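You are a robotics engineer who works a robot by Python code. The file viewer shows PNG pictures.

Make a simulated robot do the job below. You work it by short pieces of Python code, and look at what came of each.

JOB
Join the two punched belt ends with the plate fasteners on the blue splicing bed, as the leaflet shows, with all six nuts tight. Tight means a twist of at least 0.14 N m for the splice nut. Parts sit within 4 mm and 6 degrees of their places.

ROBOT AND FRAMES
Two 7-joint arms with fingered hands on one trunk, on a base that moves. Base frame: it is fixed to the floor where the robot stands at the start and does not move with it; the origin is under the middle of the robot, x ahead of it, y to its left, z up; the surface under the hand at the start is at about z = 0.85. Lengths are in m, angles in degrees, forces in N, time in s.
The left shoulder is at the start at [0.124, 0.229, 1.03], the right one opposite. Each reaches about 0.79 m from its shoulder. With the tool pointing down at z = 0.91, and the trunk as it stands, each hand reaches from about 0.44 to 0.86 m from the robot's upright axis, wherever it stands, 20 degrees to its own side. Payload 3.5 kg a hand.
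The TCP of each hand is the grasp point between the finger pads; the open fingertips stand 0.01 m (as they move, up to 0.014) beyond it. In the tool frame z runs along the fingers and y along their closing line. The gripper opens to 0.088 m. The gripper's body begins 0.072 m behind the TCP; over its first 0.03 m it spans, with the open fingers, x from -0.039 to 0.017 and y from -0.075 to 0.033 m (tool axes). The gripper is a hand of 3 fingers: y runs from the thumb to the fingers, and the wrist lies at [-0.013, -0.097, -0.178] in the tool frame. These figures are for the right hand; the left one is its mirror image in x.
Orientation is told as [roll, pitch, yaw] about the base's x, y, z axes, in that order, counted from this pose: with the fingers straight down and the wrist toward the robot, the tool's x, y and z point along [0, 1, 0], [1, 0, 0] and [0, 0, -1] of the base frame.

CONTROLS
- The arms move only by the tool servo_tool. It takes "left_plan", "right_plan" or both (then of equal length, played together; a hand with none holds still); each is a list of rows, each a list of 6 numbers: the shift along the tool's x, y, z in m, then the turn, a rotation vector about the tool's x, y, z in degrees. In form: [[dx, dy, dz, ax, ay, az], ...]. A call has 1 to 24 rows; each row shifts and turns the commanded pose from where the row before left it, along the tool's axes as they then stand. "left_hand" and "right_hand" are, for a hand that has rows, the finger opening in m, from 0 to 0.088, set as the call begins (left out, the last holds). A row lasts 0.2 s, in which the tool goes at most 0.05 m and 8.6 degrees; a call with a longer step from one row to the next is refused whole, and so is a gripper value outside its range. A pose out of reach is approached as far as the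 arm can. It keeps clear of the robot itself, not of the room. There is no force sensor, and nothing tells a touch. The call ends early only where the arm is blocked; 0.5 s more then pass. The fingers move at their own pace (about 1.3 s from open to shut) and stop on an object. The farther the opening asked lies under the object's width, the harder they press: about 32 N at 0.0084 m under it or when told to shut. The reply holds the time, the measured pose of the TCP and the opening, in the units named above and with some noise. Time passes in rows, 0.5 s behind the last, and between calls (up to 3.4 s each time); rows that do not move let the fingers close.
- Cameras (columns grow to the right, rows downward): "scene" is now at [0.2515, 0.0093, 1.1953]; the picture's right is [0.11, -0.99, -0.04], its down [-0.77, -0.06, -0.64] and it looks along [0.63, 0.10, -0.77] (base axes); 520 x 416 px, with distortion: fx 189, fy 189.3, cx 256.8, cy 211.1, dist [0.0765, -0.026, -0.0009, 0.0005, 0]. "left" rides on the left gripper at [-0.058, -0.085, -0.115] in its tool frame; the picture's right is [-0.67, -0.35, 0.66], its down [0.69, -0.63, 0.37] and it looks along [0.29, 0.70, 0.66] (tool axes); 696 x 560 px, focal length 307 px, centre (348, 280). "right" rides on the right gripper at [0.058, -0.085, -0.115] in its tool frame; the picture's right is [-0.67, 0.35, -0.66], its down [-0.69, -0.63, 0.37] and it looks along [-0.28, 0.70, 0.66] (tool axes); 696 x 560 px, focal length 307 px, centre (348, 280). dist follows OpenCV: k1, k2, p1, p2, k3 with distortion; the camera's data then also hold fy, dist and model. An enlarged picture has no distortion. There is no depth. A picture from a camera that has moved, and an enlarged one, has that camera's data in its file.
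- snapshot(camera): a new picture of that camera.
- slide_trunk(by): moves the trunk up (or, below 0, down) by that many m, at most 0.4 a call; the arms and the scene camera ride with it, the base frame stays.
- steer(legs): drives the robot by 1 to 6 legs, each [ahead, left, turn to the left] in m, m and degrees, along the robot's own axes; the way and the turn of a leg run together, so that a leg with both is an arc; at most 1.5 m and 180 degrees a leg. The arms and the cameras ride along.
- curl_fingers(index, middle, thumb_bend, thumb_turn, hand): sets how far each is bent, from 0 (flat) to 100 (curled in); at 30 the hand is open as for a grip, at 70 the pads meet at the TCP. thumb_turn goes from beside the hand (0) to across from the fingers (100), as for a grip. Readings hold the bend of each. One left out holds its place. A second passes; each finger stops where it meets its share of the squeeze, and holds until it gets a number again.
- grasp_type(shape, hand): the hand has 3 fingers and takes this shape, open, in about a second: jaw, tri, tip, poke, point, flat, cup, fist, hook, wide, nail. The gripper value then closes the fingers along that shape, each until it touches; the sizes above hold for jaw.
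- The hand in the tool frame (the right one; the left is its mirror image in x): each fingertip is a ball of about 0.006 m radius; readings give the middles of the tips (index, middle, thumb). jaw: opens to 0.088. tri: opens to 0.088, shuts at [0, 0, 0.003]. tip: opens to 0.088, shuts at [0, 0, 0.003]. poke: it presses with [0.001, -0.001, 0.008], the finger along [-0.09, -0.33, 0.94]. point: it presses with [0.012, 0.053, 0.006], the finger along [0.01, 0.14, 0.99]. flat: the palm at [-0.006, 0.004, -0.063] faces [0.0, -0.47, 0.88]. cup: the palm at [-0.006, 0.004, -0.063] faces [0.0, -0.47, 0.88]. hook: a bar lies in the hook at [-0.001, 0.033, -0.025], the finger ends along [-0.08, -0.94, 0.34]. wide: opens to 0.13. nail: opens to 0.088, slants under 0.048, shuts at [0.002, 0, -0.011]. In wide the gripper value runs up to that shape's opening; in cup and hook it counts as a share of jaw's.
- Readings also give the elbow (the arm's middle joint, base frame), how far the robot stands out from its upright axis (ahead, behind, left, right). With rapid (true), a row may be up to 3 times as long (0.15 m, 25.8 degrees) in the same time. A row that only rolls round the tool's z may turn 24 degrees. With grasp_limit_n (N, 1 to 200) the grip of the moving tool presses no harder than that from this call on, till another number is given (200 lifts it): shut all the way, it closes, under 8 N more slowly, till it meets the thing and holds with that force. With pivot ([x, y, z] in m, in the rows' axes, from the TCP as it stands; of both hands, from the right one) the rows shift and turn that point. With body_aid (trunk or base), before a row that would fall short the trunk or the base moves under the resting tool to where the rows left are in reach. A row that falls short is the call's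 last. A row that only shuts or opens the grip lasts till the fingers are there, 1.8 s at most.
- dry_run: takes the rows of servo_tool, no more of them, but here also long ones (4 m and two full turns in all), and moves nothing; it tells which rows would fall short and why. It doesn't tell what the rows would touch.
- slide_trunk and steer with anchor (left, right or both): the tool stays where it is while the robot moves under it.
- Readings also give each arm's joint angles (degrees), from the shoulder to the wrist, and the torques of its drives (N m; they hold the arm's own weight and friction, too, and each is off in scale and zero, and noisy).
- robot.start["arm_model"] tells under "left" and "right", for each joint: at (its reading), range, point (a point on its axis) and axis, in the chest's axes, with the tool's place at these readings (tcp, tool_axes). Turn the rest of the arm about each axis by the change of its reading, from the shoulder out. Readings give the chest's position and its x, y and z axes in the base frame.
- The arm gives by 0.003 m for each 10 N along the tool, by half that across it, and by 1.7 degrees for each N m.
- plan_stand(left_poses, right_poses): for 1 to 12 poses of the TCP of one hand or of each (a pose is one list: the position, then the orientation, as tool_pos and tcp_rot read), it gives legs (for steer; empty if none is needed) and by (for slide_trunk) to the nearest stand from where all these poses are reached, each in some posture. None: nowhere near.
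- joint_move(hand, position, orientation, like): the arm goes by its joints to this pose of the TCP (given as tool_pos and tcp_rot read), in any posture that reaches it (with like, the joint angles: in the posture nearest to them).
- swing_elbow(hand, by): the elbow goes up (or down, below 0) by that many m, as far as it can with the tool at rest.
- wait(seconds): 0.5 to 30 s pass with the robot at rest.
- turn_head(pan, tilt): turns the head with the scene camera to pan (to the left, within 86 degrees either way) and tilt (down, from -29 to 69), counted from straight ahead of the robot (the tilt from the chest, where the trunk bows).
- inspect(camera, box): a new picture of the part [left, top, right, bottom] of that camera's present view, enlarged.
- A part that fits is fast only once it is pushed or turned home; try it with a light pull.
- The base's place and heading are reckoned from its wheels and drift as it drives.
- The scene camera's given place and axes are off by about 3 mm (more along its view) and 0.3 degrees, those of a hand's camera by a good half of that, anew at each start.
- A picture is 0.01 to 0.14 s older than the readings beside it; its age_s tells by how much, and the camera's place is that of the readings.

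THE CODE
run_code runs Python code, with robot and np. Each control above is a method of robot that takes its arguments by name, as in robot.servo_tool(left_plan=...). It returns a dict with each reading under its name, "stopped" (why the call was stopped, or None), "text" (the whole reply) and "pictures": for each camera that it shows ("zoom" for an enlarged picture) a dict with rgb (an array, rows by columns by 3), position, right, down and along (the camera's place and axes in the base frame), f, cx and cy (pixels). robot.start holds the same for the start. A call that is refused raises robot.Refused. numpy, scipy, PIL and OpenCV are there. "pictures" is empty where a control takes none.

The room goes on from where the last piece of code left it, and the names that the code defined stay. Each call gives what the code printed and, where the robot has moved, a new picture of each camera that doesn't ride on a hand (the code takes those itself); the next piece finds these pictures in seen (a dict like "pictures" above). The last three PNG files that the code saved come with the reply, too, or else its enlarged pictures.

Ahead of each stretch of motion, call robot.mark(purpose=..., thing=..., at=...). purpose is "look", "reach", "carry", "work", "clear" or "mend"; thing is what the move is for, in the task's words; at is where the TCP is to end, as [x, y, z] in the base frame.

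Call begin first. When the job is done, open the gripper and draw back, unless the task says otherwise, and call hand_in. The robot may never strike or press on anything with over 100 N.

Request:
begin()

```text
The code runs in /workdir/runs/start0.
clock: 0.0
left_tool_pos: [0.4067, 0.0232, 1.1316]
left_tcp_rot: [0.0, 0.1, 0.1]
left_finger_gap: 0.0877
left_shape: jaw
left_bend: [30.0, 30.0, 30.0, 97.0]
left_fingertips: [[-0.0054, 0.0494, 0.0017], [0.0084, 0.0498, 0.0035], [0.0002, -0.0499, 0.0011]]
left_joint angles: [161.7, 56.7, -82.7, 109.9, 146.3, -112.9, 124.6]
left_joint torques: [6.92, 1.54, 3.33, -3.77, -0.32, -0.17, -0.04]
left_elbow: [0.2855, 0.3181, 1.2698]
right_tool_pos: [0.4496, -0.3585, 1.1049]
right_tcp_rot: [0.1, 0.1, -0.1]
right_finger_gap: 0.0876
right_shape: jaw
right_bend: [30.0, 30.0, 30.0, 97.0]
right_fingertips: [[0.005, 0.0486, 0.0015], [-0.008, 0.0496, 0.0033], [-0.0002, -0.0496, 0.0011]]
right_joint angles: [82.9, 109.6, -17.3, 111.3, 141.9, -114.6, 73.9]
right_joint torques: [6.17, 4.96, 5.28, -1.97, -0.22, 0.15, 0.01]
right_elbow: [0.1644, -0.5172, 1.1172]
trunk travel left (down, up): [-0.1, 0.355]
robot x, y, heading: [0.0022, 0.0003, 0.1]
stands out: [0.514, 0.241, 0.373, 0.587]
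chest position: [0.0709, -0.0014, 1.009]
chest axes: [[0.945, 0.0004, -0.327], [0.0, 1.0, 0.0012], [0.327, -0.0011, 0.945]]
head pan, tilt: [6.9, 31.2]
at 0 s; pictures: scene
```

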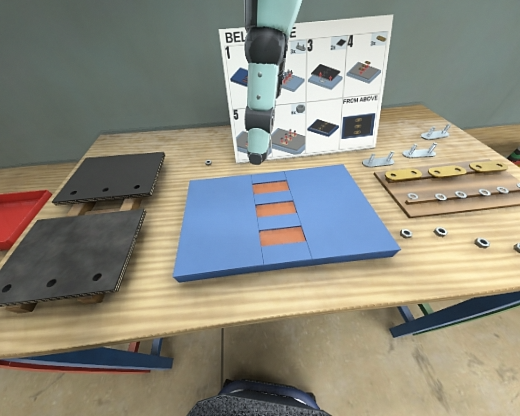

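```python
import numpy as np, cv2
from PIL import Image
print(robot.start.keys())
print(robot.start['arm_model'])
def save(p,name):
    Image.fromarray(p['rgb']).save(name)
r=robot.inspect(camera='scene',box=[210,10,400,170])
print(r['text'])
print({k:v for k,v in r['pictures']['zoom'].items() if k!='rgb'}, r['pictures']['zoom']['rgb'].shape)
save(r['pictures']['zoom'],'leaf.png')
r=robot.snapshot(camera='left'); save(r['pictures']['left'],'l.png')
r=robot.snapshot(camera='right'); save(r['pictures']['right'],'r.png')
```

```text
dict_keys(['stopped', 'text', 'clock', 'left_tool_pos', 'left_tcp_rot', 'left_finger_gap', 'left_shape', 'left_bend', 'left_fingertips', 'left_joint angles', 'left_joint torques', 'left_elbow', 'right_tool_pos', 'right_tcp_rot', 'right_finger_gap', 'right_shape', 'right_bend', 'right_fingertips', 'right_joint angles', 'right_joint torques', 'right_elbow', 'trunk travel left (down, up)', 'robot x, y, heading', 'stands out', 'chest position', 'chest axes', 'head pan, tilt', 'pictures', 'arm_model'])
{'left': {'at': [161.7, 56.74, -82.66, 109.92, 146.28, -112.94, 124.59], 'range': [[-66.0, 170.0], [-23.0, 147.0], [-147.0, 147.0], [2.0, 144.0], [-164.0, 164.0], [-164.0, 164.0], [-172.0, 172.0]], 'point': [[0.0362, 0.1742, 0.0001], [0.0423, 0.2301, 0.0372], [0.0639, 0.2656, 0.1174], [0.1165, 0.3219, 0.3157], [0.1227, 0.2322, 0.3492], [0.1206, 0.0382, 0.361], [0.1664, 0.0382, 0.3304]], 'axis': [[0.0007, -0.9557, -0.2945], [-0.9505, -0.0921, 0.2967], [-0.2391, -0.3929, -0.888], [0.9681, -0.0255, -0.2494], [0.0107, 0.9981, -0.0608], [-0.8123, 0.4906, -0.3154], [-0.8312, 0.0006, 0.5559]], 'slides': [False, False, False, False, False, False, False], 'tcp': [0.2707, 0.0254, 0.225], 'tool_axes': [[-0.0005, 1.0, -0.0018], [0.9442, 0.0011, 0.3293], [0.3293,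 -0.0015, -0.9442]]}, 'right': {'at': [82.88, 109.61, -17.32, 111.26, 141.92, -114.59, 73.9], 'range': [[-66.0, 170.0], [-23.0, 147.0], [-147.0, 147.0], [2.0, 144.0], [-164.0, 164.0], [-164.0, 164.0], [-172.0, 172.0]], 'point': [[0.036, -0.1718, 0.0005], [0.0557, -0.2341, 0.0173], [0.0518, -0.3201, 0.0445], [0.0545, -0.5135, 0.1333], [0.0941, -0.4828, 0.2151], [0.1715, -0.3689, 0.3523], [0.2172, -0.369, 0.3217]], 'axis': [[-0.0014, -0.955, 0.2966], [-0.1207, -0.2942, -0.9481], [-0.0433, -0.9526, 0.3012], [-0.9109, 0.1615, 0.3798], [0.3982, 0.5858, 0.7059], [0.878, -0.2412, 0.4135], [0.8312, -0.0008, -0.5559]], 'slides': [False, False, False, False, False, False, False], 'tcp': [0.3215, -0.3564, 0.2163], 'tool_axes': [[0.0011, 1.0, 0.0002], [0.9442, -0.0012, 0.3293], [0.3293, -0.0001, -0.9442]]}}
2.77 times; it has an f, cx and cy of its own
{'position': array([0.2515, 0.0093, 1.1953]), 'right': array([ 0.1133, -0.9927, -0.0404]), 'down': array([-0.7657, -0.0613, -0.6403]), 'along': array([ 0.6332,  0.1034, -0.7671]), 'f': 522.6, 'cx': 133.2, 'cy': 526.4, 'age_s': 0.023} (417, 520, 3)
at 0 s; pictures: leaf.png, l.png, r.png
```

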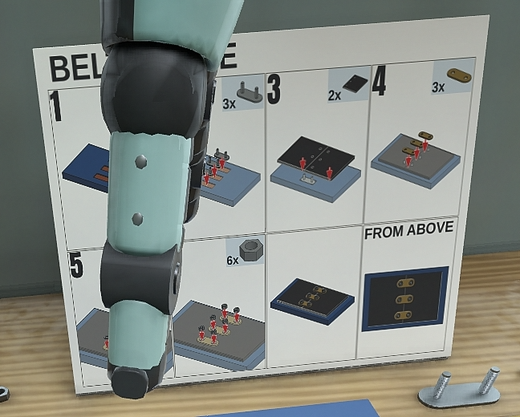

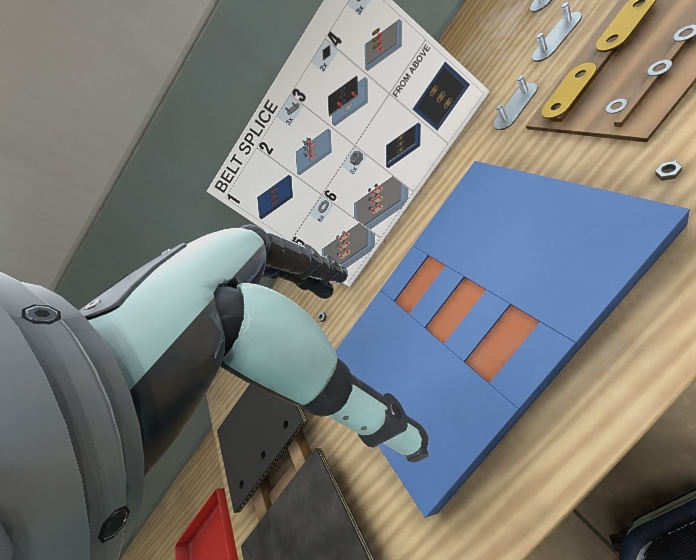

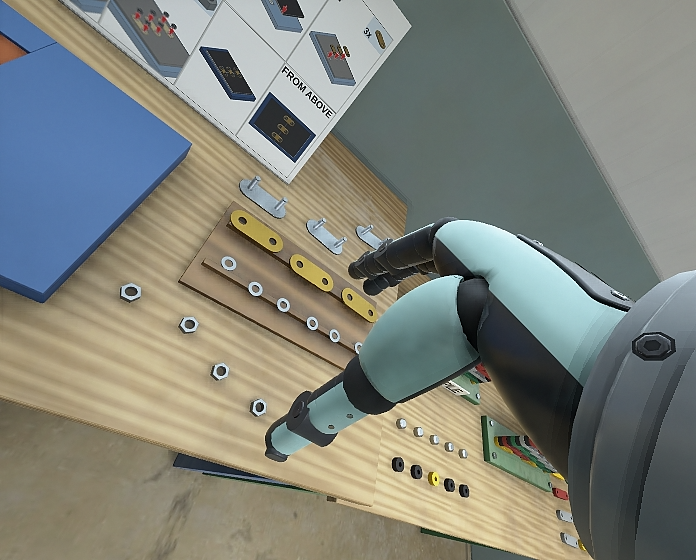

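```python
def zoom(cam,box,name=None,rot=0):
    r=robot.inspect(camera=cam,box=[int(b) for b in box]); p=r['pictures']['zoom']
    if name:
        im=Image.fromarray(p['rgb'])
        if rot: im=im.rotate(rot,expand=True,resample=Image.BICUBIC)
        im.save(name)
    return p
p=zoom('left',[200,90,380,240],'a.png',-50)
p=zoom('left',[280,140,430,290],'b.png',-50)
p=zoom('left',[310,0,500,180],'c.png',-50)
```

```text
at 0 s; pictures: a.png, b.png, c.png
```

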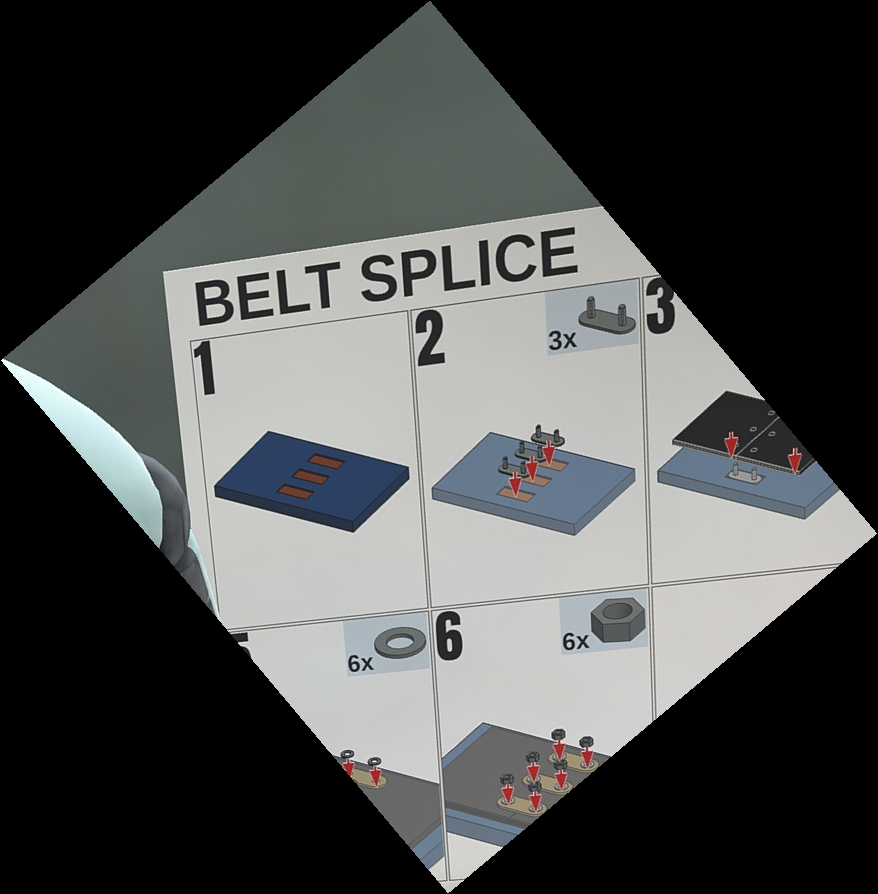

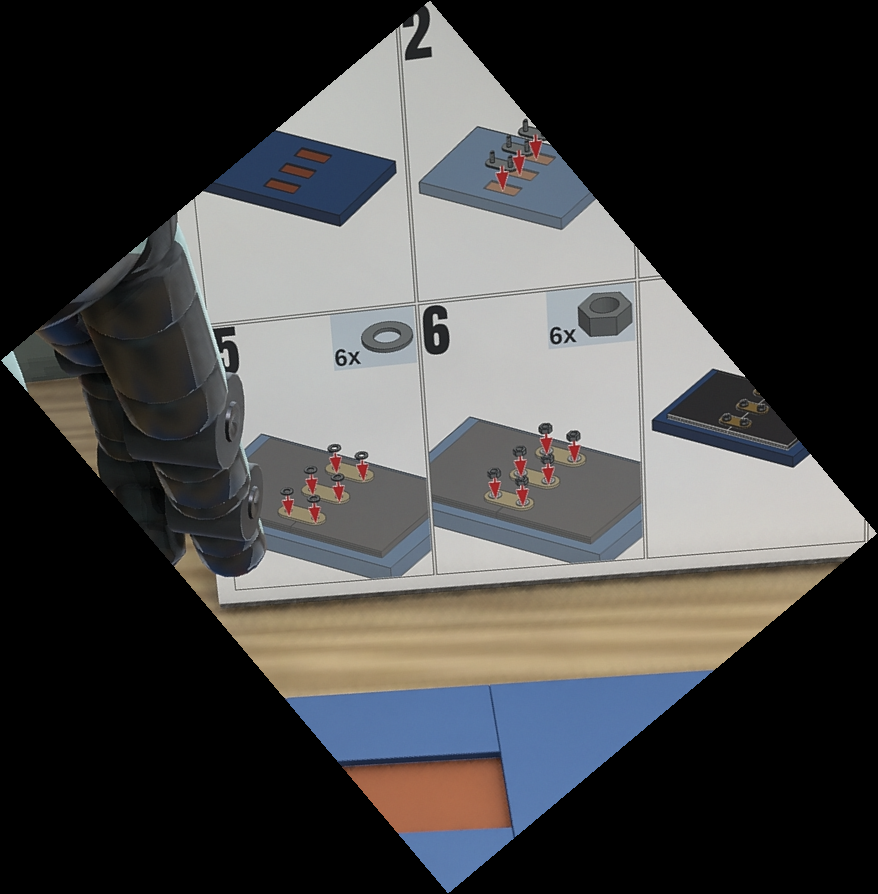

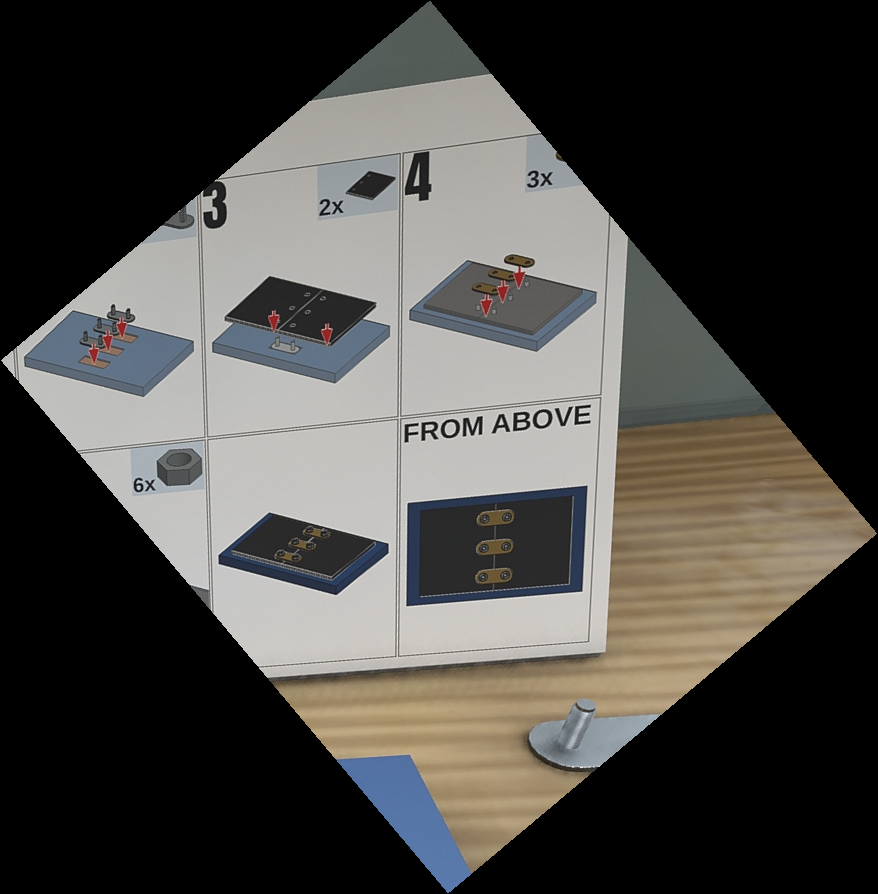

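```python
p=zoom('scene',[350,110,520,260],'a.png')
p=zoom('right',[170,160,400,380],'b.png')
p=zoom('scene',[0,130,190,330],'c.png')
```

```text
at 0 s; pictures: a.png, b.png, c.png
```

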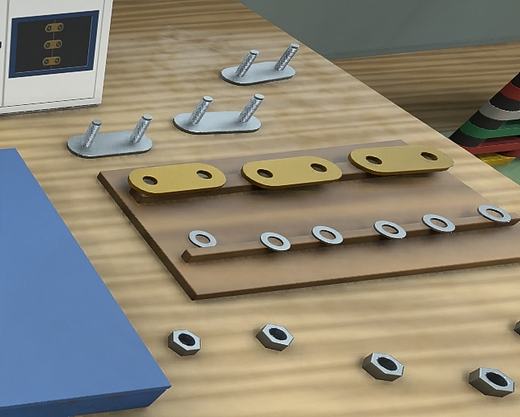

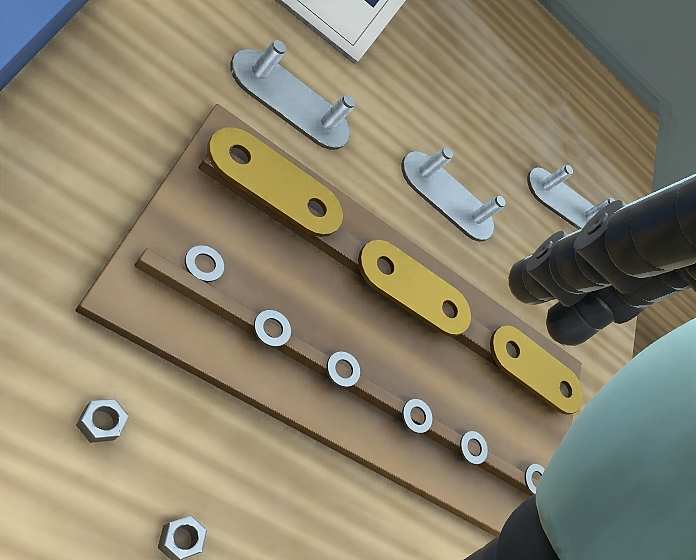

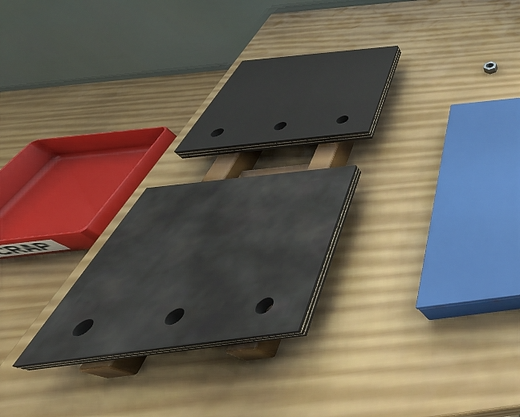

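```python
p=zoom('right',[200,235,300,320],'a.png')
p=zoom('right',[100,260,400,500],'b.png')
p=zoom('scene',[430,190,520,270],'c.png')
```

```text
at 0 s; pictures: a.png, b.png, c.png
```

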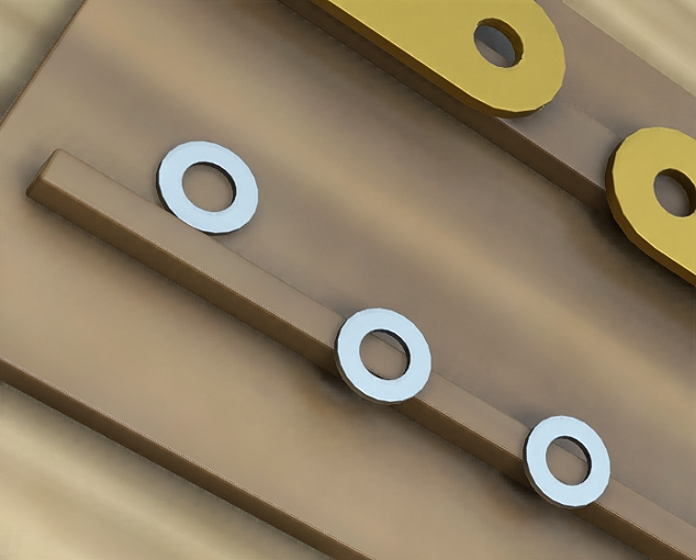

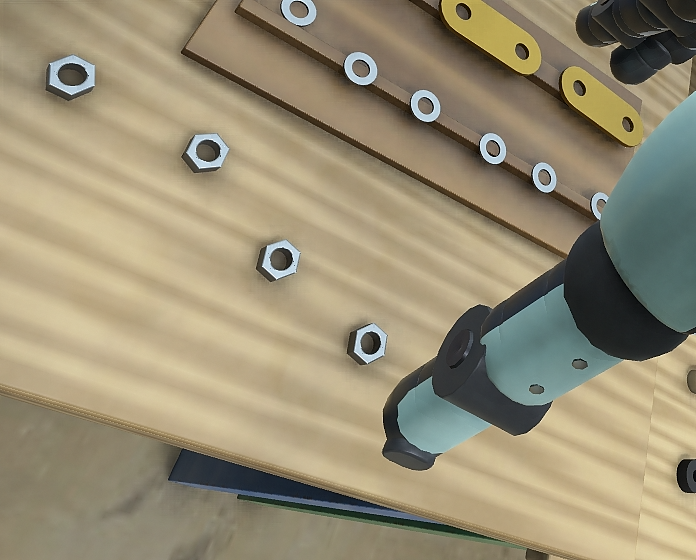

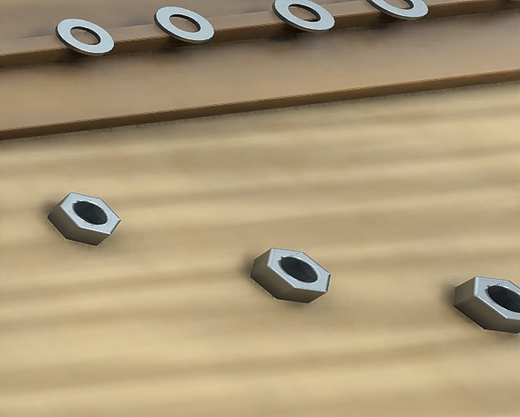

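```python
from scipy.spatial.transform import Rotation as Rot
from scipy.optimize import least_squares
np.set_printoptions(precision=4,suppress=True,linewidth=150)
def ray(p,u,v):
    if 'dist' in p and p.get('dist') is not None:
        K=np.array([[p['f'],0,p['cx']],[0,p.get('fy',p['f']),p['cy']],[0,0,1.]])
        x,y=cv2.undistortPoints(np.array([[[u,v]]],float),K,np.array(p['dist'],float))[0,0]
    else:
        x=(u-p['cx'])/p['f']; y=(v-p['cy'])/p['f']
    d=x*np.array(p['right'])+y*np.array(p['down'])+np.array(p['along'])
    return np.array(p['position'],float),d/np.linalg.norm(d)
def hit(p,u,v,z):
    o,d=ray(p,u,v); return o+d*(z-o[2])/d[2]
def proj(p,X):
    X=np.asarray(X,float); d=X-np.array(p['position'])
    M=np.linalg.inv(np.array([p['right'],p['down'],p['along']]).T)
    c=d@M.T
    x=c[...,0]/c[...,2]; y=c[...,1]/c[...,2]
    if 'dist' in p and p.get('dist') is not None:
        k1,k2,p1,p2,k3=p['dist']; r2=x*x+y*y; k=1+k1*r2+k2*r2*r2+k3*r2**3
        x,y=x*k+2*p1*x*y+p2*(r2+2*x*x), y*k+p1*(r2+2*y*y)+2*p2*x*y
    return np.stack([p['cx']+p['f']*x,p['cy']+p.get('fy',p['f'])*y],-1)
def tri(obs):
    A=np.zeros((3,3));b=np.zeros(3);rs=[]
    for p,u,v in obs:
        o,d=ray(p,u,v);M=np.eye(3)-np.outer(d,d);A+=M;b+=M@o;rs.append((o,M))
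    X=np.linalg.solve(A,b)
    return X,[round(float(np.linalg.norm(M@(X-o)))*1000,2) for o,M in rs]
S0=robot.snapshot(camera='scene')['pictures']['scene']
L0=robot.snapshot(camera='left')['pictures']['left']
R0=robot.snapshot(camera='right')['pictures']['right']
for p in (S0,L0,R0): print({k:v for k,v in p.items() if k!='rgb'})
s1=zoom('scene',[160,140,410,300],'a.png')
l1=zoom('left',[330,150,696,530],'b.png')
r1=zoom('right',[0,20,300,320],'c.png')
for p in (s1,l1,r1): print({k:v for k,v in p.items() if k!='rgb'},p['rgb'].shape)
```

```text
{'position': array([0.2515, 0.0093, 1.1953]), 'right': array([ 0.1133, -0.9927, -0.0404]), 'down': array([-0.7657, -0.0613, -0.6403]), 'along': array([ 0.6332,  0.1034, -0.7671]), 'f': 189.0, 'cx': 256.8, 'cy': 211.1, 'fy': 189.3, 'dist': array([ 0.0765, -0.026 , -0.0009,  0.0005,  0.    ]), 'model': 'radial', 'age_s': 0.023}
{'position': array([ 0.3207, -0.0352,  1.2452]), 'right': array([-0.3473, -0.6702, -0.6559]), 'down': array([-0.6309,  0.6845, -0.3653]), 'along': array([ 0.6938,  0.2869, -0.6605]), 'f': 307.2, 'cx': 348.0, 'cy': 280.0, 'age_s': 0.033}
{'position': array([ 0.3661, -0.3018,  1.2206]), 'right': array([ 0.3489, -0.6715,  0.6537]), 'down': array([-0.6302, -0.6844, -0.3667]), 'along': array([ 0.6936, -0.284 , -0.662 ]), 'f': 307.2, 'cx': 348.0, 'cy': 280.0, 'age_s': 0.038}
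{'position': array([0.2515, 0.0093, 1.1953]), 'right': array([ 0.1133, -0.9927, -0.0404]), 'down': array([-0.7657, -0.0613, -0.6403]), 'along': array([ 0.6332,  0.1034, -0.7671]), 'f': 404.8, 'cx': 203.8, 'cy': 190.0, 'age_s': 0.023} (417, 520, 3)
{'position': array([ 0.3207, -0.0352,  1.2452]), 'right': array([-0.3473, -0.6702, -0.6559]), 'down': array([-0.6309,  0.6845, -0.3653]), 'along': array([ 0.6938,  0.2869, -0.6605]), 'f': 452.8, 'cx': 183.2, 'cy': 191.6, 'age_s': 0.033} (560, 696, 3)
{'position': array([ 0.3661, -0.3018,  1.2206]), 'right': array([ 0.3489, -0.6715,  0.6537]), 'down': array([-0.6302, -0.6844, -0.3667]), 'along': array([ 0.6936, -0.284 , -0.662 ]), 'f': 573.5, 'cx': 649.6, 'cy': 485.3, 'age_s': 0.038} (560, 696, 3)
at 0 s; pictures: a.png, b.png, c.png
```

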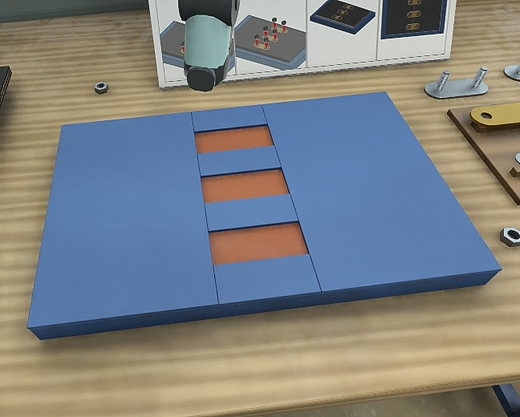

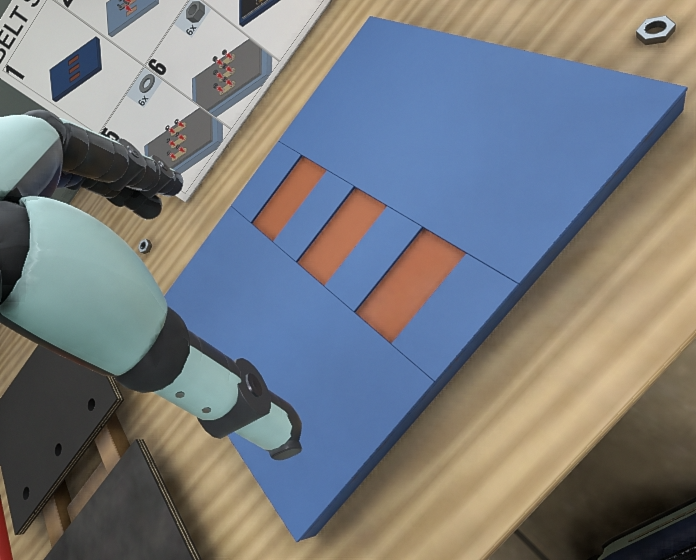

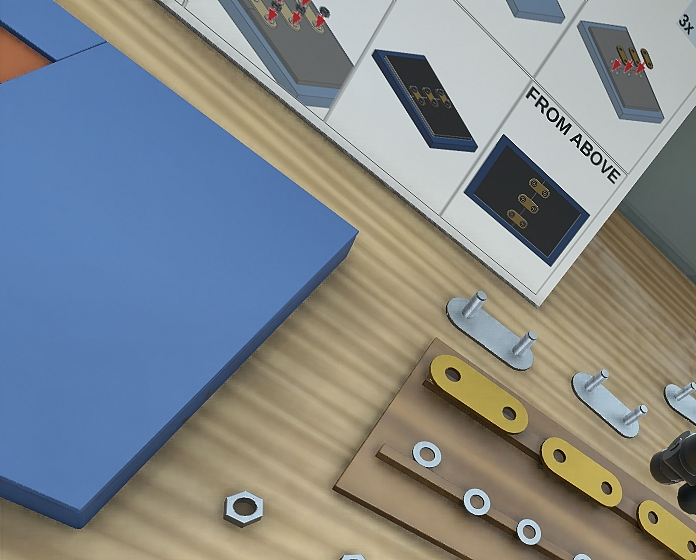

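```python
print('far right top',tri([(s1,386,92),(l1,370,16),(r1,358,232)]))
print('near right top',tri([(s1,502,269),(l1,687,88),(r1,81,511)]))
print('near right bot',tri([(s1,487,283),(l1,684,109),(r1,80,528)]))
print('near left top',tri([(s1,27,327),(l1,298,541)]))
print('nut1 top',tri([(s1,512,233),(l1,656,28),(r1,244,507)]))
print('stud',tri([(s1,446,73),(r1,482,295)]),tri([(s1,484,70),(r1,533,335)]))
print('seam near L',tri([(s1,218,303),(l1,433,380)]),'R',tri([(s1,321,291),(l1,518,283)]))
print('seam far L',tri([(s1,191,112),(l1,233,208)]),'R',tri([(s1,262,104),(l1,280,142),(r1,107,42)]))
print('small nut',tri([(s1,101,85),(l1,145,243)]))
```

```text
far right top (array([ 0.6903, -0.1548,  0.8787]), [1.82, 1.15, 1.56])
near right top (array([ 0.4484, -0.2106,  0.8761]), [1.57, 1.46, 0.65])
near right bot (array([ 0.4481, -0.2101,  0.8508]), [1.7, 1.64, 0.93])
near left top (array([0.361 , 0.1835, 0.8694]), [0.03, 0.03])
nut1 top (array([ 0.5015, -0.2486,  0.8551]), [0.85, 1.25, 0.48])
stud (array([ 0.7362, -0.2378,  0.8794]), [2.39, 2.39]) (array([ 0.7466, -0.2871,  0.8793]), [2.92, 2.92])
seam near L (array([0.3961, 0.0278, 0.873 ]), [1.11, 1.11]) R (array([ 0.4139, -0.0576,  0.8757]), [1.2, 1.2])
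seam far L (array([0.6258, 0.0797, 0.8858]), [0.23, 0.23]) R (array([ 0.6533, -0.0029,  0.8806]), [0.85, 2.02, 2.18])
small nut (array([0.7217, 0.2254, 0.8483]), [1.76, 1.76])
at 0 s; pictures: none, as the robot has not moved
```

```python
import time
def ortho(p,z,c,half,res,yaw=0,grid=None,name=None):
    # picture: up = direction yaw, left = +90; c centre (x,y); half=(hx,hy)
    hx,hy=half if hasattr(half,'__len__') else (half,half)
    a=np.radians(yaw); ex=np.array([np.cos(a),np.sin(a),0]); ey=np.array([-np.sin(a),np.cos(a),0])
    H=int(round(2*hx/res));W=int(round(2*hy/res))
    i,j=np.mgrid[0:H,0:W]
    X=np.array([c[0],c[1],z])+(hx-(i+.5)*res)[...,None]*ex+(hy-(j+.5)*res)[...,None]*ey
    uv=proj(p,X).astype(np.float32)
    front=((X-p['position'])@p['along'])>0
    im=cv2.remap(p['rgb'],uv[...,0],uv[...,1],cv2.INTER_CUBIC); im[~front]=0
    if grid:
        for k in range(-int(hx/grid),int(hx/grid)+1):
            y=int(round((hx-k*grid)/res-.5)); 
            if 0<=y<H: im[y,:]=(im[y,:]*0.6+np.array([255,0,0] if k==0 else [0,255,0])*0.4).astype(np.uint8)
            cv2.putText(im,'%d'%round(k*grid*1000),(2,y-2),0,0.35,(255,255,0),1)
        for k in range(-int(hy/grid),int(hy/grid)+1):
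            x=int(round((hy-k*grid)/res-.5)); 
            if 0<=x<W: im[:,x]=(im[:,x]*0.6+np.array([255,0,0] if k==0 else [0,255,0])*0.4).astype(np.uint8)
            cv2.putText(im,'%d'%round(k*grid*1000),(x+2,10),0,0.35,(255,255,0),1)
    if name: Image.fromarray(im).save(name)
    return im
ortho(S0,0.85,(0.6,0),(0.4,0.7),0.0012,0,0.1,'a.png');
ortho(R0,0.85,(0.65,-0.45),(0.35,0.4),0.0008,0,0.1,'b.png');
ortho(L0,0.85,(0.6,0.2),(0.35,0.5),0.001,0,0.1,'c.png');
```

```text
at 0 s; pictures: a.png, b.png, c.png
```

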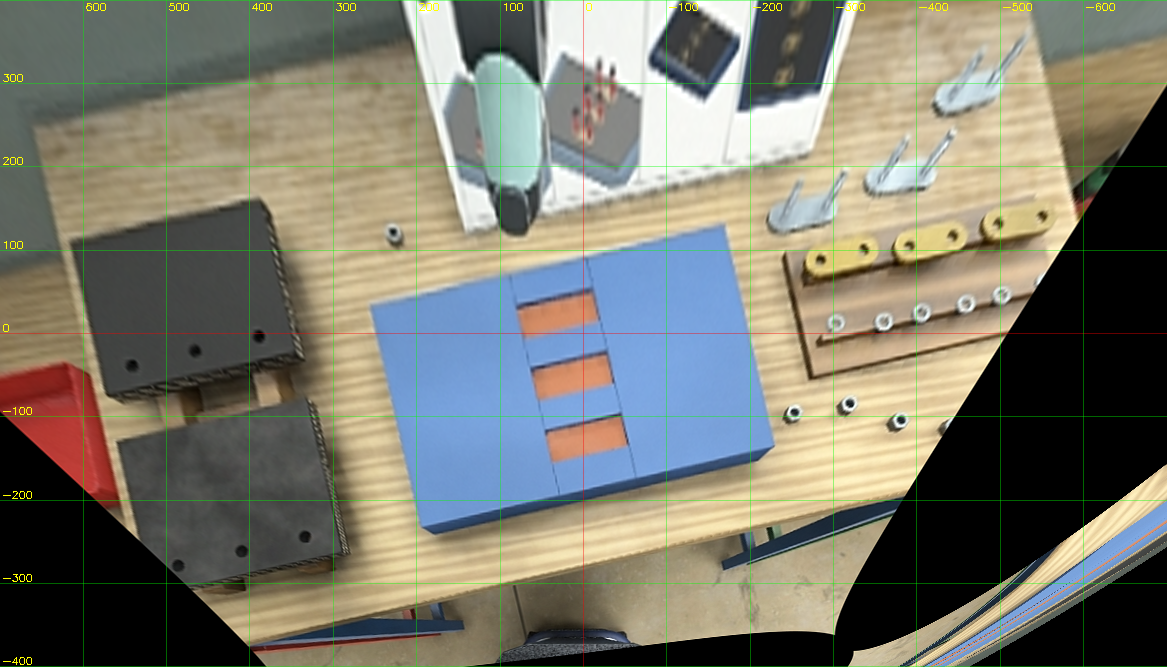

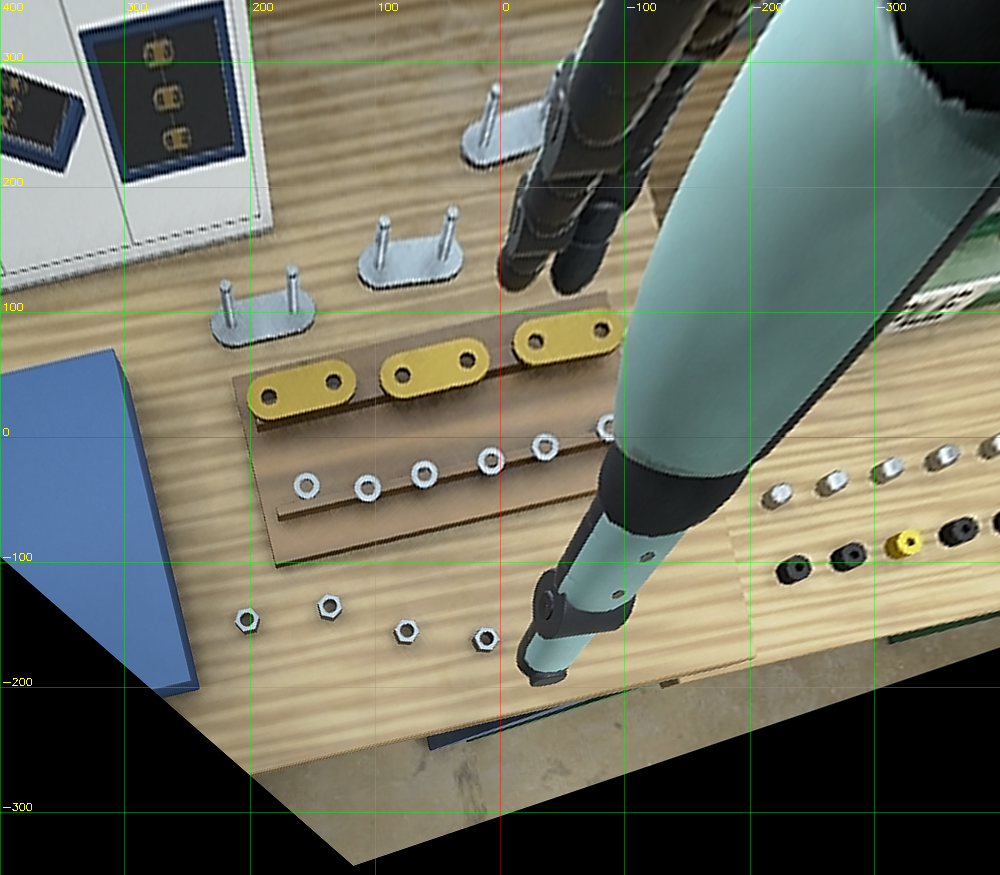

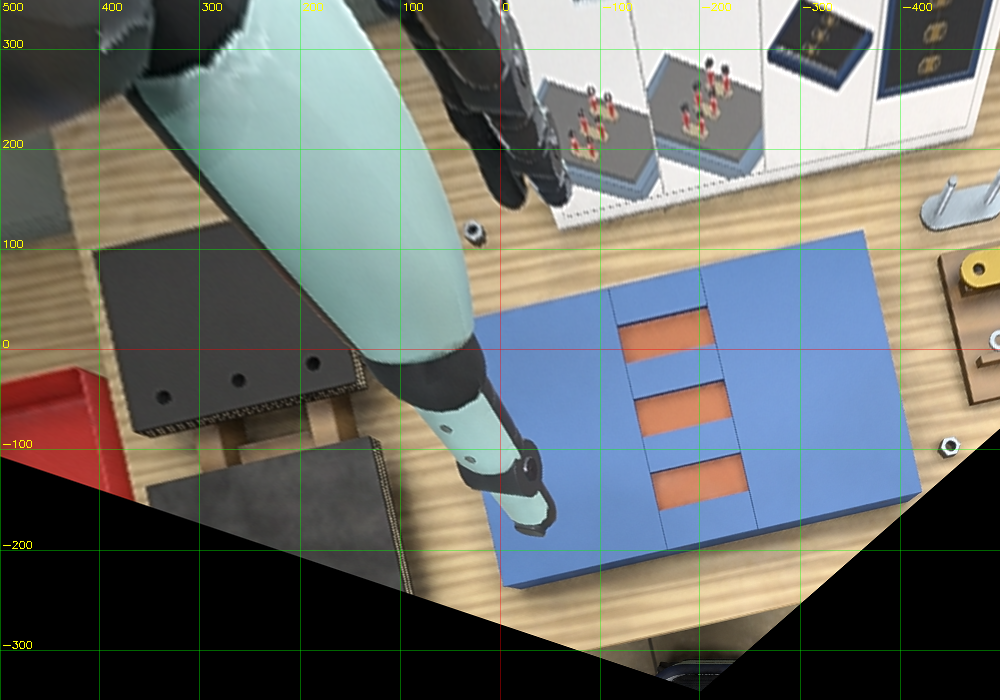

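```python
s2=zoom('scene',[40,140,175,240],'a.png')
s3=zoom('scene',[0,195,160,325],'b.png')
l2=zoom('left',[200,390,400,560],'c.png')
```

```text
at 0 s; pictures: a.png, b.png, c.png
```

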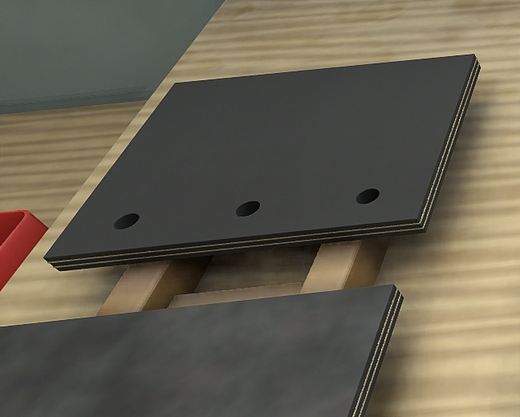

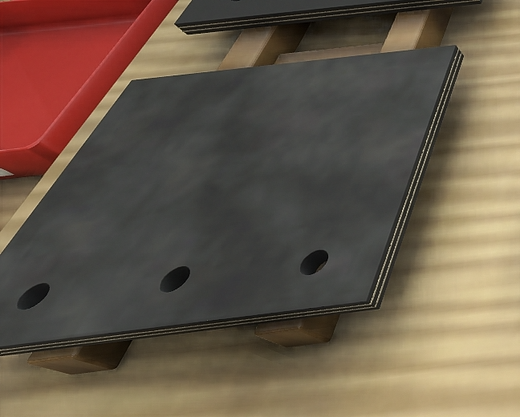

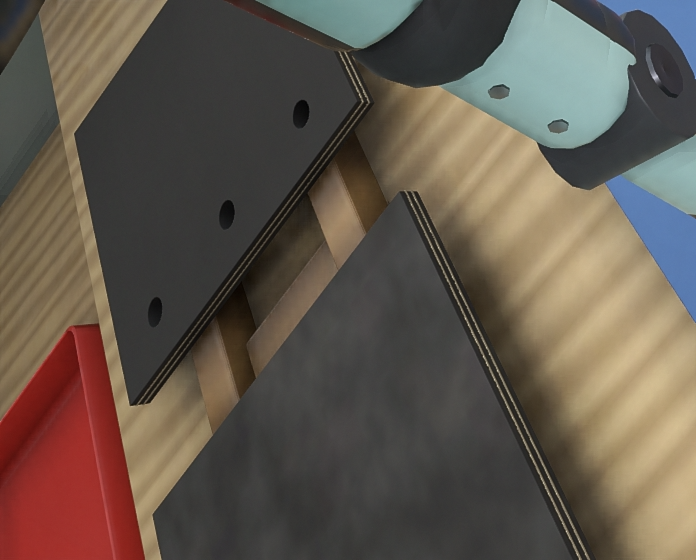

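```python
r2=zoom('right',[228,165,298,230],'a.png')
r3=zoom('right',[105,270,215,345],'b.png')
s4=zoom('scene',[355,140,425,190],'c.png')
```

```text
at 0 s; pictures: a.png, b.png, c.png
```

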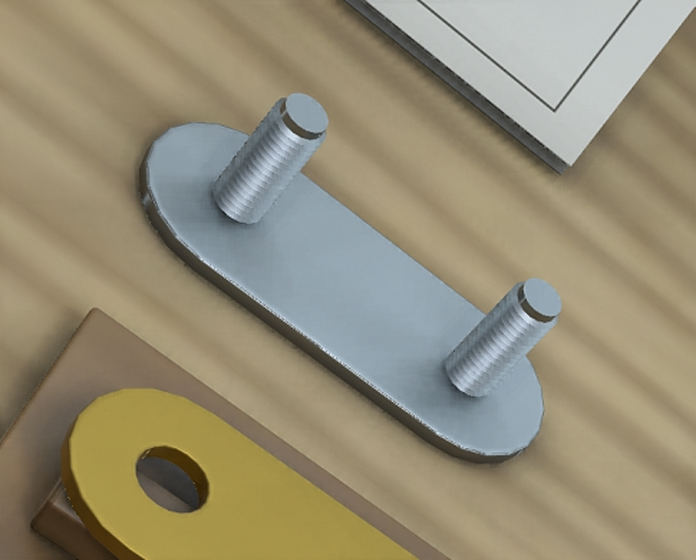

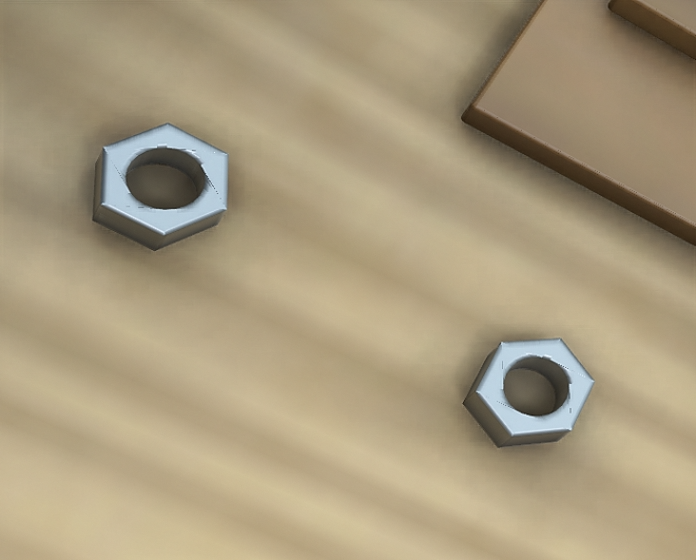

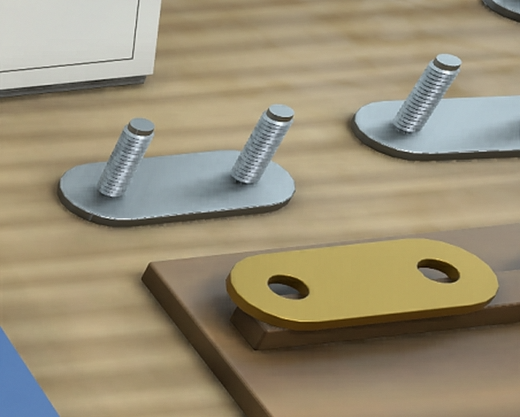

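```python
def vert(p,ub,vb,zb,ut,vt):
    B=hit(p,ub,vb,zb); o,d=ray(p,ut,vt)
    t=((B[:2]-o[:2])@d[:2])/(d[:2]@d[:2]); return B,o+t*d
print('stud r',vert(r2,239,203,0.853,305,113),vert(r2,470,376,0.853,541,297))
print('stud s',vert(s4,111,190,0.853,141,125),vert(s4,245,176,0.853,281,111))
print('nut h',vert(r3,155,250,0.85,162,235),vert(r3,499,447,0.85,512,435))
print('plate t',vert(r2,320,361,0.85,327,351))
a=ortho(r2,0.853,(0.742,-0.26),(0.03,0.055),0.00012,12,0.01,'a.png')
b=ortho(r3,0.858,(0.508,-0.28),(0.025,0.055),0.00012,12,0.01,'b.png')
r4=zoom('right',[210,200,300,310])
c=ortho(r4,0.868,(0.64,-0.31),(0.07,0.06),0.00018,12,0.01,'c.png')
```

```text
stud r (array([ 0.7384, -0.2375,  0.853 ]), array([ 0.7383, -0.2369,  0.8803])) (array([ 0.7499, -0.2868,  0.853 ]), array([ 0.7498, -0.2861,  0.88  ]))
stud s (array([ 0.7334, -0.2384,  0.853 ]), array([ 0.7337, -0.238 ,  0.8801])) (array([ 0.7447, -0.2873,  0.853 ]), array([ 0.7448, -0.2872,  0.88  ]))
nut h (array([ 0.4942, -0.2559,  0.85  ]), array([ 0.4941, -0.2557,  0.8574])) (array([ 0.5028, -0.3174,  0.85  ]), array([ 0.5028, -0.3173,  0.8579]))
plate t (array([ 0.7274, -0.2669,  0.85  ]), array([ 0.7274, -0.2667,  0.8532]))
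at 0 s; pictures: a.png, b.png, c.png
```

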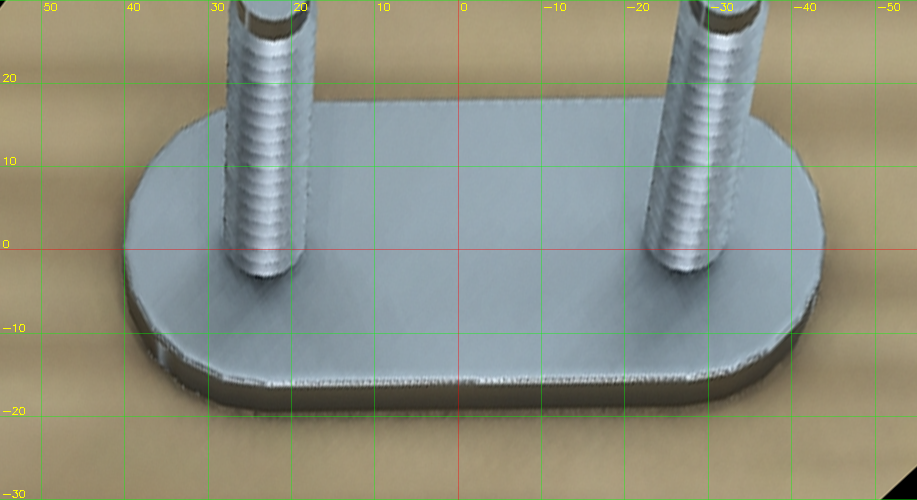

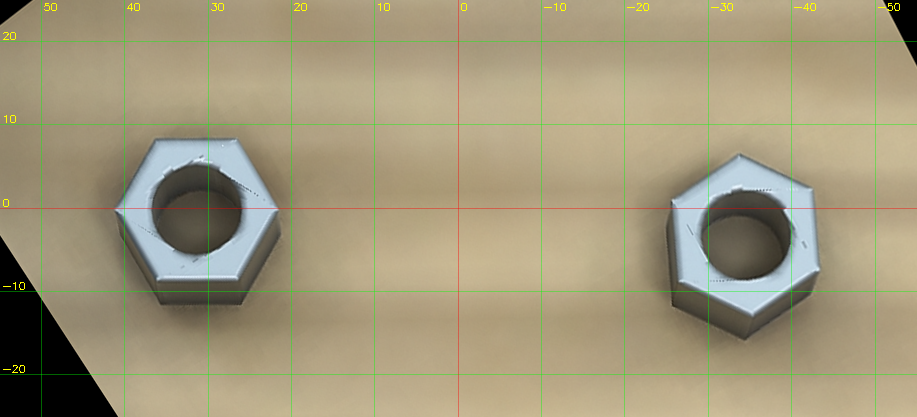

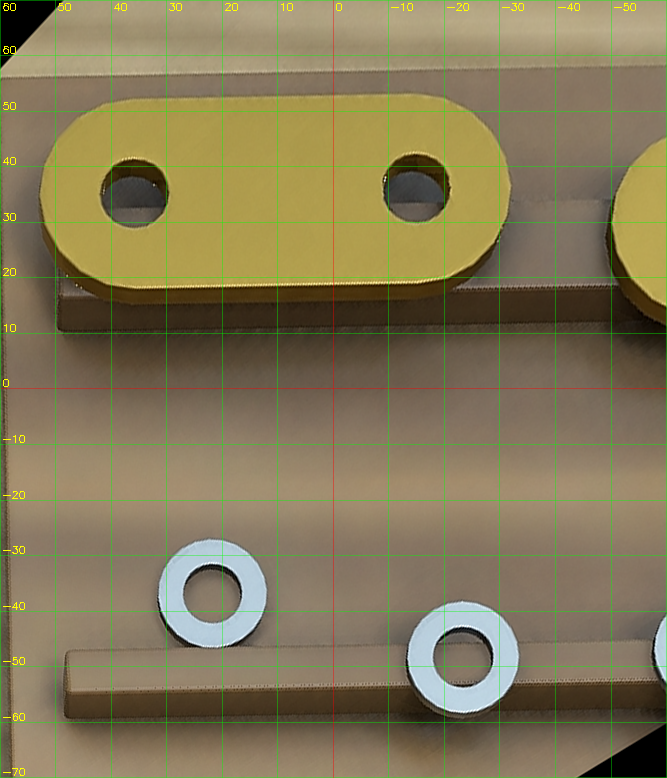

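```python
AM=robot.start['arm_model']
R00=np.array([[0,1,0],[1,0,0],[0,0,-1.]]).T
def rpy2R(o): return Rot.from_euler('xyz',o,degrees=True).as_matrix()@R00
def R2rpy(R): return Rot.from_matrix(R@R00.T).as_euler('xyz',degrees=True)
def Rz(a): return Rot.from_euler('z',a,degrees=True).as_matrix()
def rod(ax,th):
    K=np.array([[0,-ax[2],ax[1]],[ax[2],0,-ax[0]],[-ax[1],ax[0],0]])
    return np.eye(3)+np.sin(th)*K+(1-np.cos(th))*K@K
ARM={h:dict(at=np.array(AM[h]['at']),rg=np.array(AM[h]['range']),pt=np.array(AM[h]['point']),
   ax=np.array(AM[h]['axis'])/np.linalg.norm(AM[h]['axis'],axis=1)[:,None],tcp=np.array(AM[h]['tcp']),Rt=np.array(AM[h]['tool_axes']).T) for h in AM}
def fk(h,q):
    A=ARM[h];R=np.eye(3);t=np.zeros(3);P=[];X=[]
    for i in range(7):
        P.append(R@A['pt'][i]+t);X.append(R@A['ax'][i])
        Ri=rod(A['ax'][i],np.radians(q[i]-A['at'][i]))
        t=t+R@(A['pt'][i]-Ri@A['pt'][i]);R=R@Ri
    return R@A['tcp']+t,R@A['Rt'],np.array(P),np.array(X)
def ik(h,p,R,q0,it=60,margin=3):
    A=ARM[h];q=np.array(q0,float);lo=A['rg'][:,0]+margin;hi=A['rg'][:,1]-margin;mid=(lo+hi)/2;hw=(hi-lo)/2
    for k in range(it):
        pp,RR,P,X=fk(h,q)
        e=np.r_[p-pp,0.2*Rot.from_matrix(R@RR.T).as_rotvec()]
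        J=np.vstack([np.cross(X,pp-P).T,0.2*X.T])
        s=(q-mid)/hw
        w=np.ones(7)
        for _ in range(3):
            Jw=J*w
            Ji=Jw.T@np.linalg.inv(Jw@Jw.T+1e-4*np.eye(6))
            g=-0.15*s**7*w if k<it-10 else np.zeros(7)
            dq=np.degrees(w*(Ji@e+(np.eye(7)-Ji@Jw)@g))
            bad=((q>=hi-1e-6)&(dq>0))|((q<=lo+1e-6)&(dq<0))
            if not bad.any():break
            w[bad]=0
        m=np.abs(dq).max()
        if m>12:dq*=12/m
        q=np.clip(q+dq,lo,hi)
        if np.linalg.norm(e)<2e-4 and m<0.3:break
    pp,RR,P,X=fk(h,q)
    return q,np.linalg.norm(np.r_[p-pp,0.2*Rot.from_matrix(R@RR.T).as_rotvec()])
st=robot.start
CH_p=np.array(st['chest position']);CH_R=np.array(st['chest axes']).T
for h in ('left','right'):
    p,R,P,X=fk(h,st[h+'_joint angles']);print(CH_p+CH_R@p,R2rpy(CH_R@R));print((CH_R@P.T).T+CH_p)
print('base front',[hit(S0,258,379,z) for z in (0.1,0.3,0.5)], hit(S0,230,382,0.3),hit(S0,310,393,0.3))
print('table edge',hit(S0,20,357,.85),hit(S0,260,321,.85),hit(S0,500,291,.85))
print('legs',hit(S0,170,366,0),hit(S0,392,336,0),hit(S0,160,340,0),hit(S0,400,308,0))
p=zoom('scene',[100,290,440,416],'a.png')
```

```text
[0.4003 0.0237 1.1329] [-0.0241 -0.0801  0.0858]
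[[0.1051 0.1728 0.9975]
 [0.123  0.2287 1.0306]
 [0.1697 0.264  1.0994]
 [0.2843 0.32   1.2697]
 [0.3011 0.2303 1.2991]
 [0.3031 0.0362 1.3106]
 [0.3363 0.0363 1.2667]]
[ 0.4454 -0.3578  1.1079] [ 0.0163 -0.1776 -0.0309]
[[ 0.1051 -0.1732  0.9975]
 [ 0.1292 -0.2355  1.0069]
 [ 0.1344 -0.3215  1.0337]
 [ 0.166  -0.515   1.1165]
 [ 0.2301 -0.4843  1.1809]
 [ 0.348  -0.3704  1.2854]
 [ 0.3812 -0.3705  1.2416]]
base front [array([0.2353, 0.0471, 0.1   ]), array([0.2383, 0.0402, 0.3   ]), array([0.2412, 0.0333, 0.5   ])] [0.22   0.1356 0.3   ] [ 0.2254 -0.1345  0.3   ]
table edge [0.232  0.3708 0.85  ] [0.3123 0.0252 0.85  ] [ 0.4008 -0.3543  0.85  ]
legs [ 0.2344  0.4797 -0.    ] [ 0.478  -0.6024  0.    ] [0.3278 0.5757 0.    ] [ 0.6165 -0.6871  0.    ]
at 0 s; pictures: a.png
```

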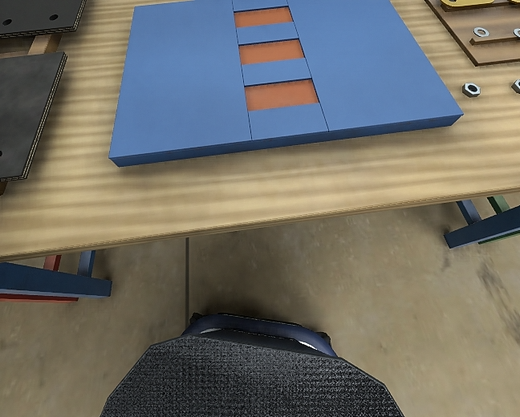

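```python
def ikw(h,p,R,q0,chp=None,chR=None,**k):
    chp=CH_p if chp is None else chp; chR=CH_R if chR is None else chR
    return ik(h,chR.T@(np.array(p)-chp),chR.T@R,q0,**k)
def yawrange(h,p,q0,y0=0,**k):
    q,e=ikw(h,p,rpy2R([0,0,y0]),q0,it=120,**k)
    if e>1e-3: return None
    out=[]
    for sg in (-1,1):
        qq=q.copy();y=y0
        while abs(y-y0)<300:
            q2,e=ikw(h,p,rpy2R([0,0,y+sg*10]),qq,it=25,**k)
            if e>1e-3 or np.abs(q2-qq).max()>40:break
            qq=q2;y+=sg*10
        out.append(y)
    return out
qR=np.array(st['right_joint angles']);qL=np.array(st['left_joint angles'])
t0=time.time()
for x in (0.3,0.4,0.5,0.6,0.7,0.8):
    print(x,[ (y,yawrange('right',[x,y,0.905],qR,y0=20 if y>-0.3 else 0)) for y in (0.2,0.1,0,-0.1,-0.2,-0.3,-0.45)])
print(time.time()-t0)
```

```text
0.3 [(0.2, [-20, 180]), (0.1, [-10, 170]), (0, None), (-0.1, None), (-0.2, None), (-0.3, None), (-0.45, None)]
0.4 [(0.2, [-40, 170]), (0.1, [-40, 160]), (0, [-40, 150]), (-0.1, None), (-0.2, None), (-0.3, None), (-0.45, [-100, 70])]
0.5 [(0.2, [-50, 130]), (0.1, [-60, 150]), (0, [-70, 140]), (-0.1, [-80, 130]), (-0.2, [-80, 110]), (-0.3, [-70, 100]), (-0.45, [-80, 50])]
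0.6 [(0.2, [-20, 90]), (0.1, [-60, 120]), (0, [-70, 140]), (-0.1, [-80, 120]), (-0.2, [-90, 110]), (-0.3, [-100, 100]), (-0.45, [-120, 90])]
0.7 [(0.2, None), (0.1, [-10, 60]), (0, [-50, 80]), (-0.1, [-80, 90]), (-0.2, [-90, 90]), (-0.3, [-100, 70]), (-0.45, [-100, 40])]
0.8 [(0.2, None), (0.1, None), (0, None), (-0.1, None), (-0.2, [-30, 20]), (-0.3, [-40, 10]), (-0.45, None)]
9.092277765274048
at 0 s; pictures: none, as the robot has not moved
```

```python
s5=zoom('scene',[395,115,465,170],'a.png')
r5=zoom('right',[295,205,395,265],'b.png')
l3=zoom('left',[385,240,585,420])
s6=zoom('scene',[235,165,325,265])
a=ortho(l3,0.875,(0.527,0.012),(0.135,0.06),0.0003,12.4,0.01)
b=ortho(s6,0.875,(0.527,0.012),(0.135,0.06),0.0003,12.4,0.01)
Image.fromarray(np.hstack([a,b])).save('c.png')
```

```text
at 0 s; pictures: a.png, b.png, c.png
```

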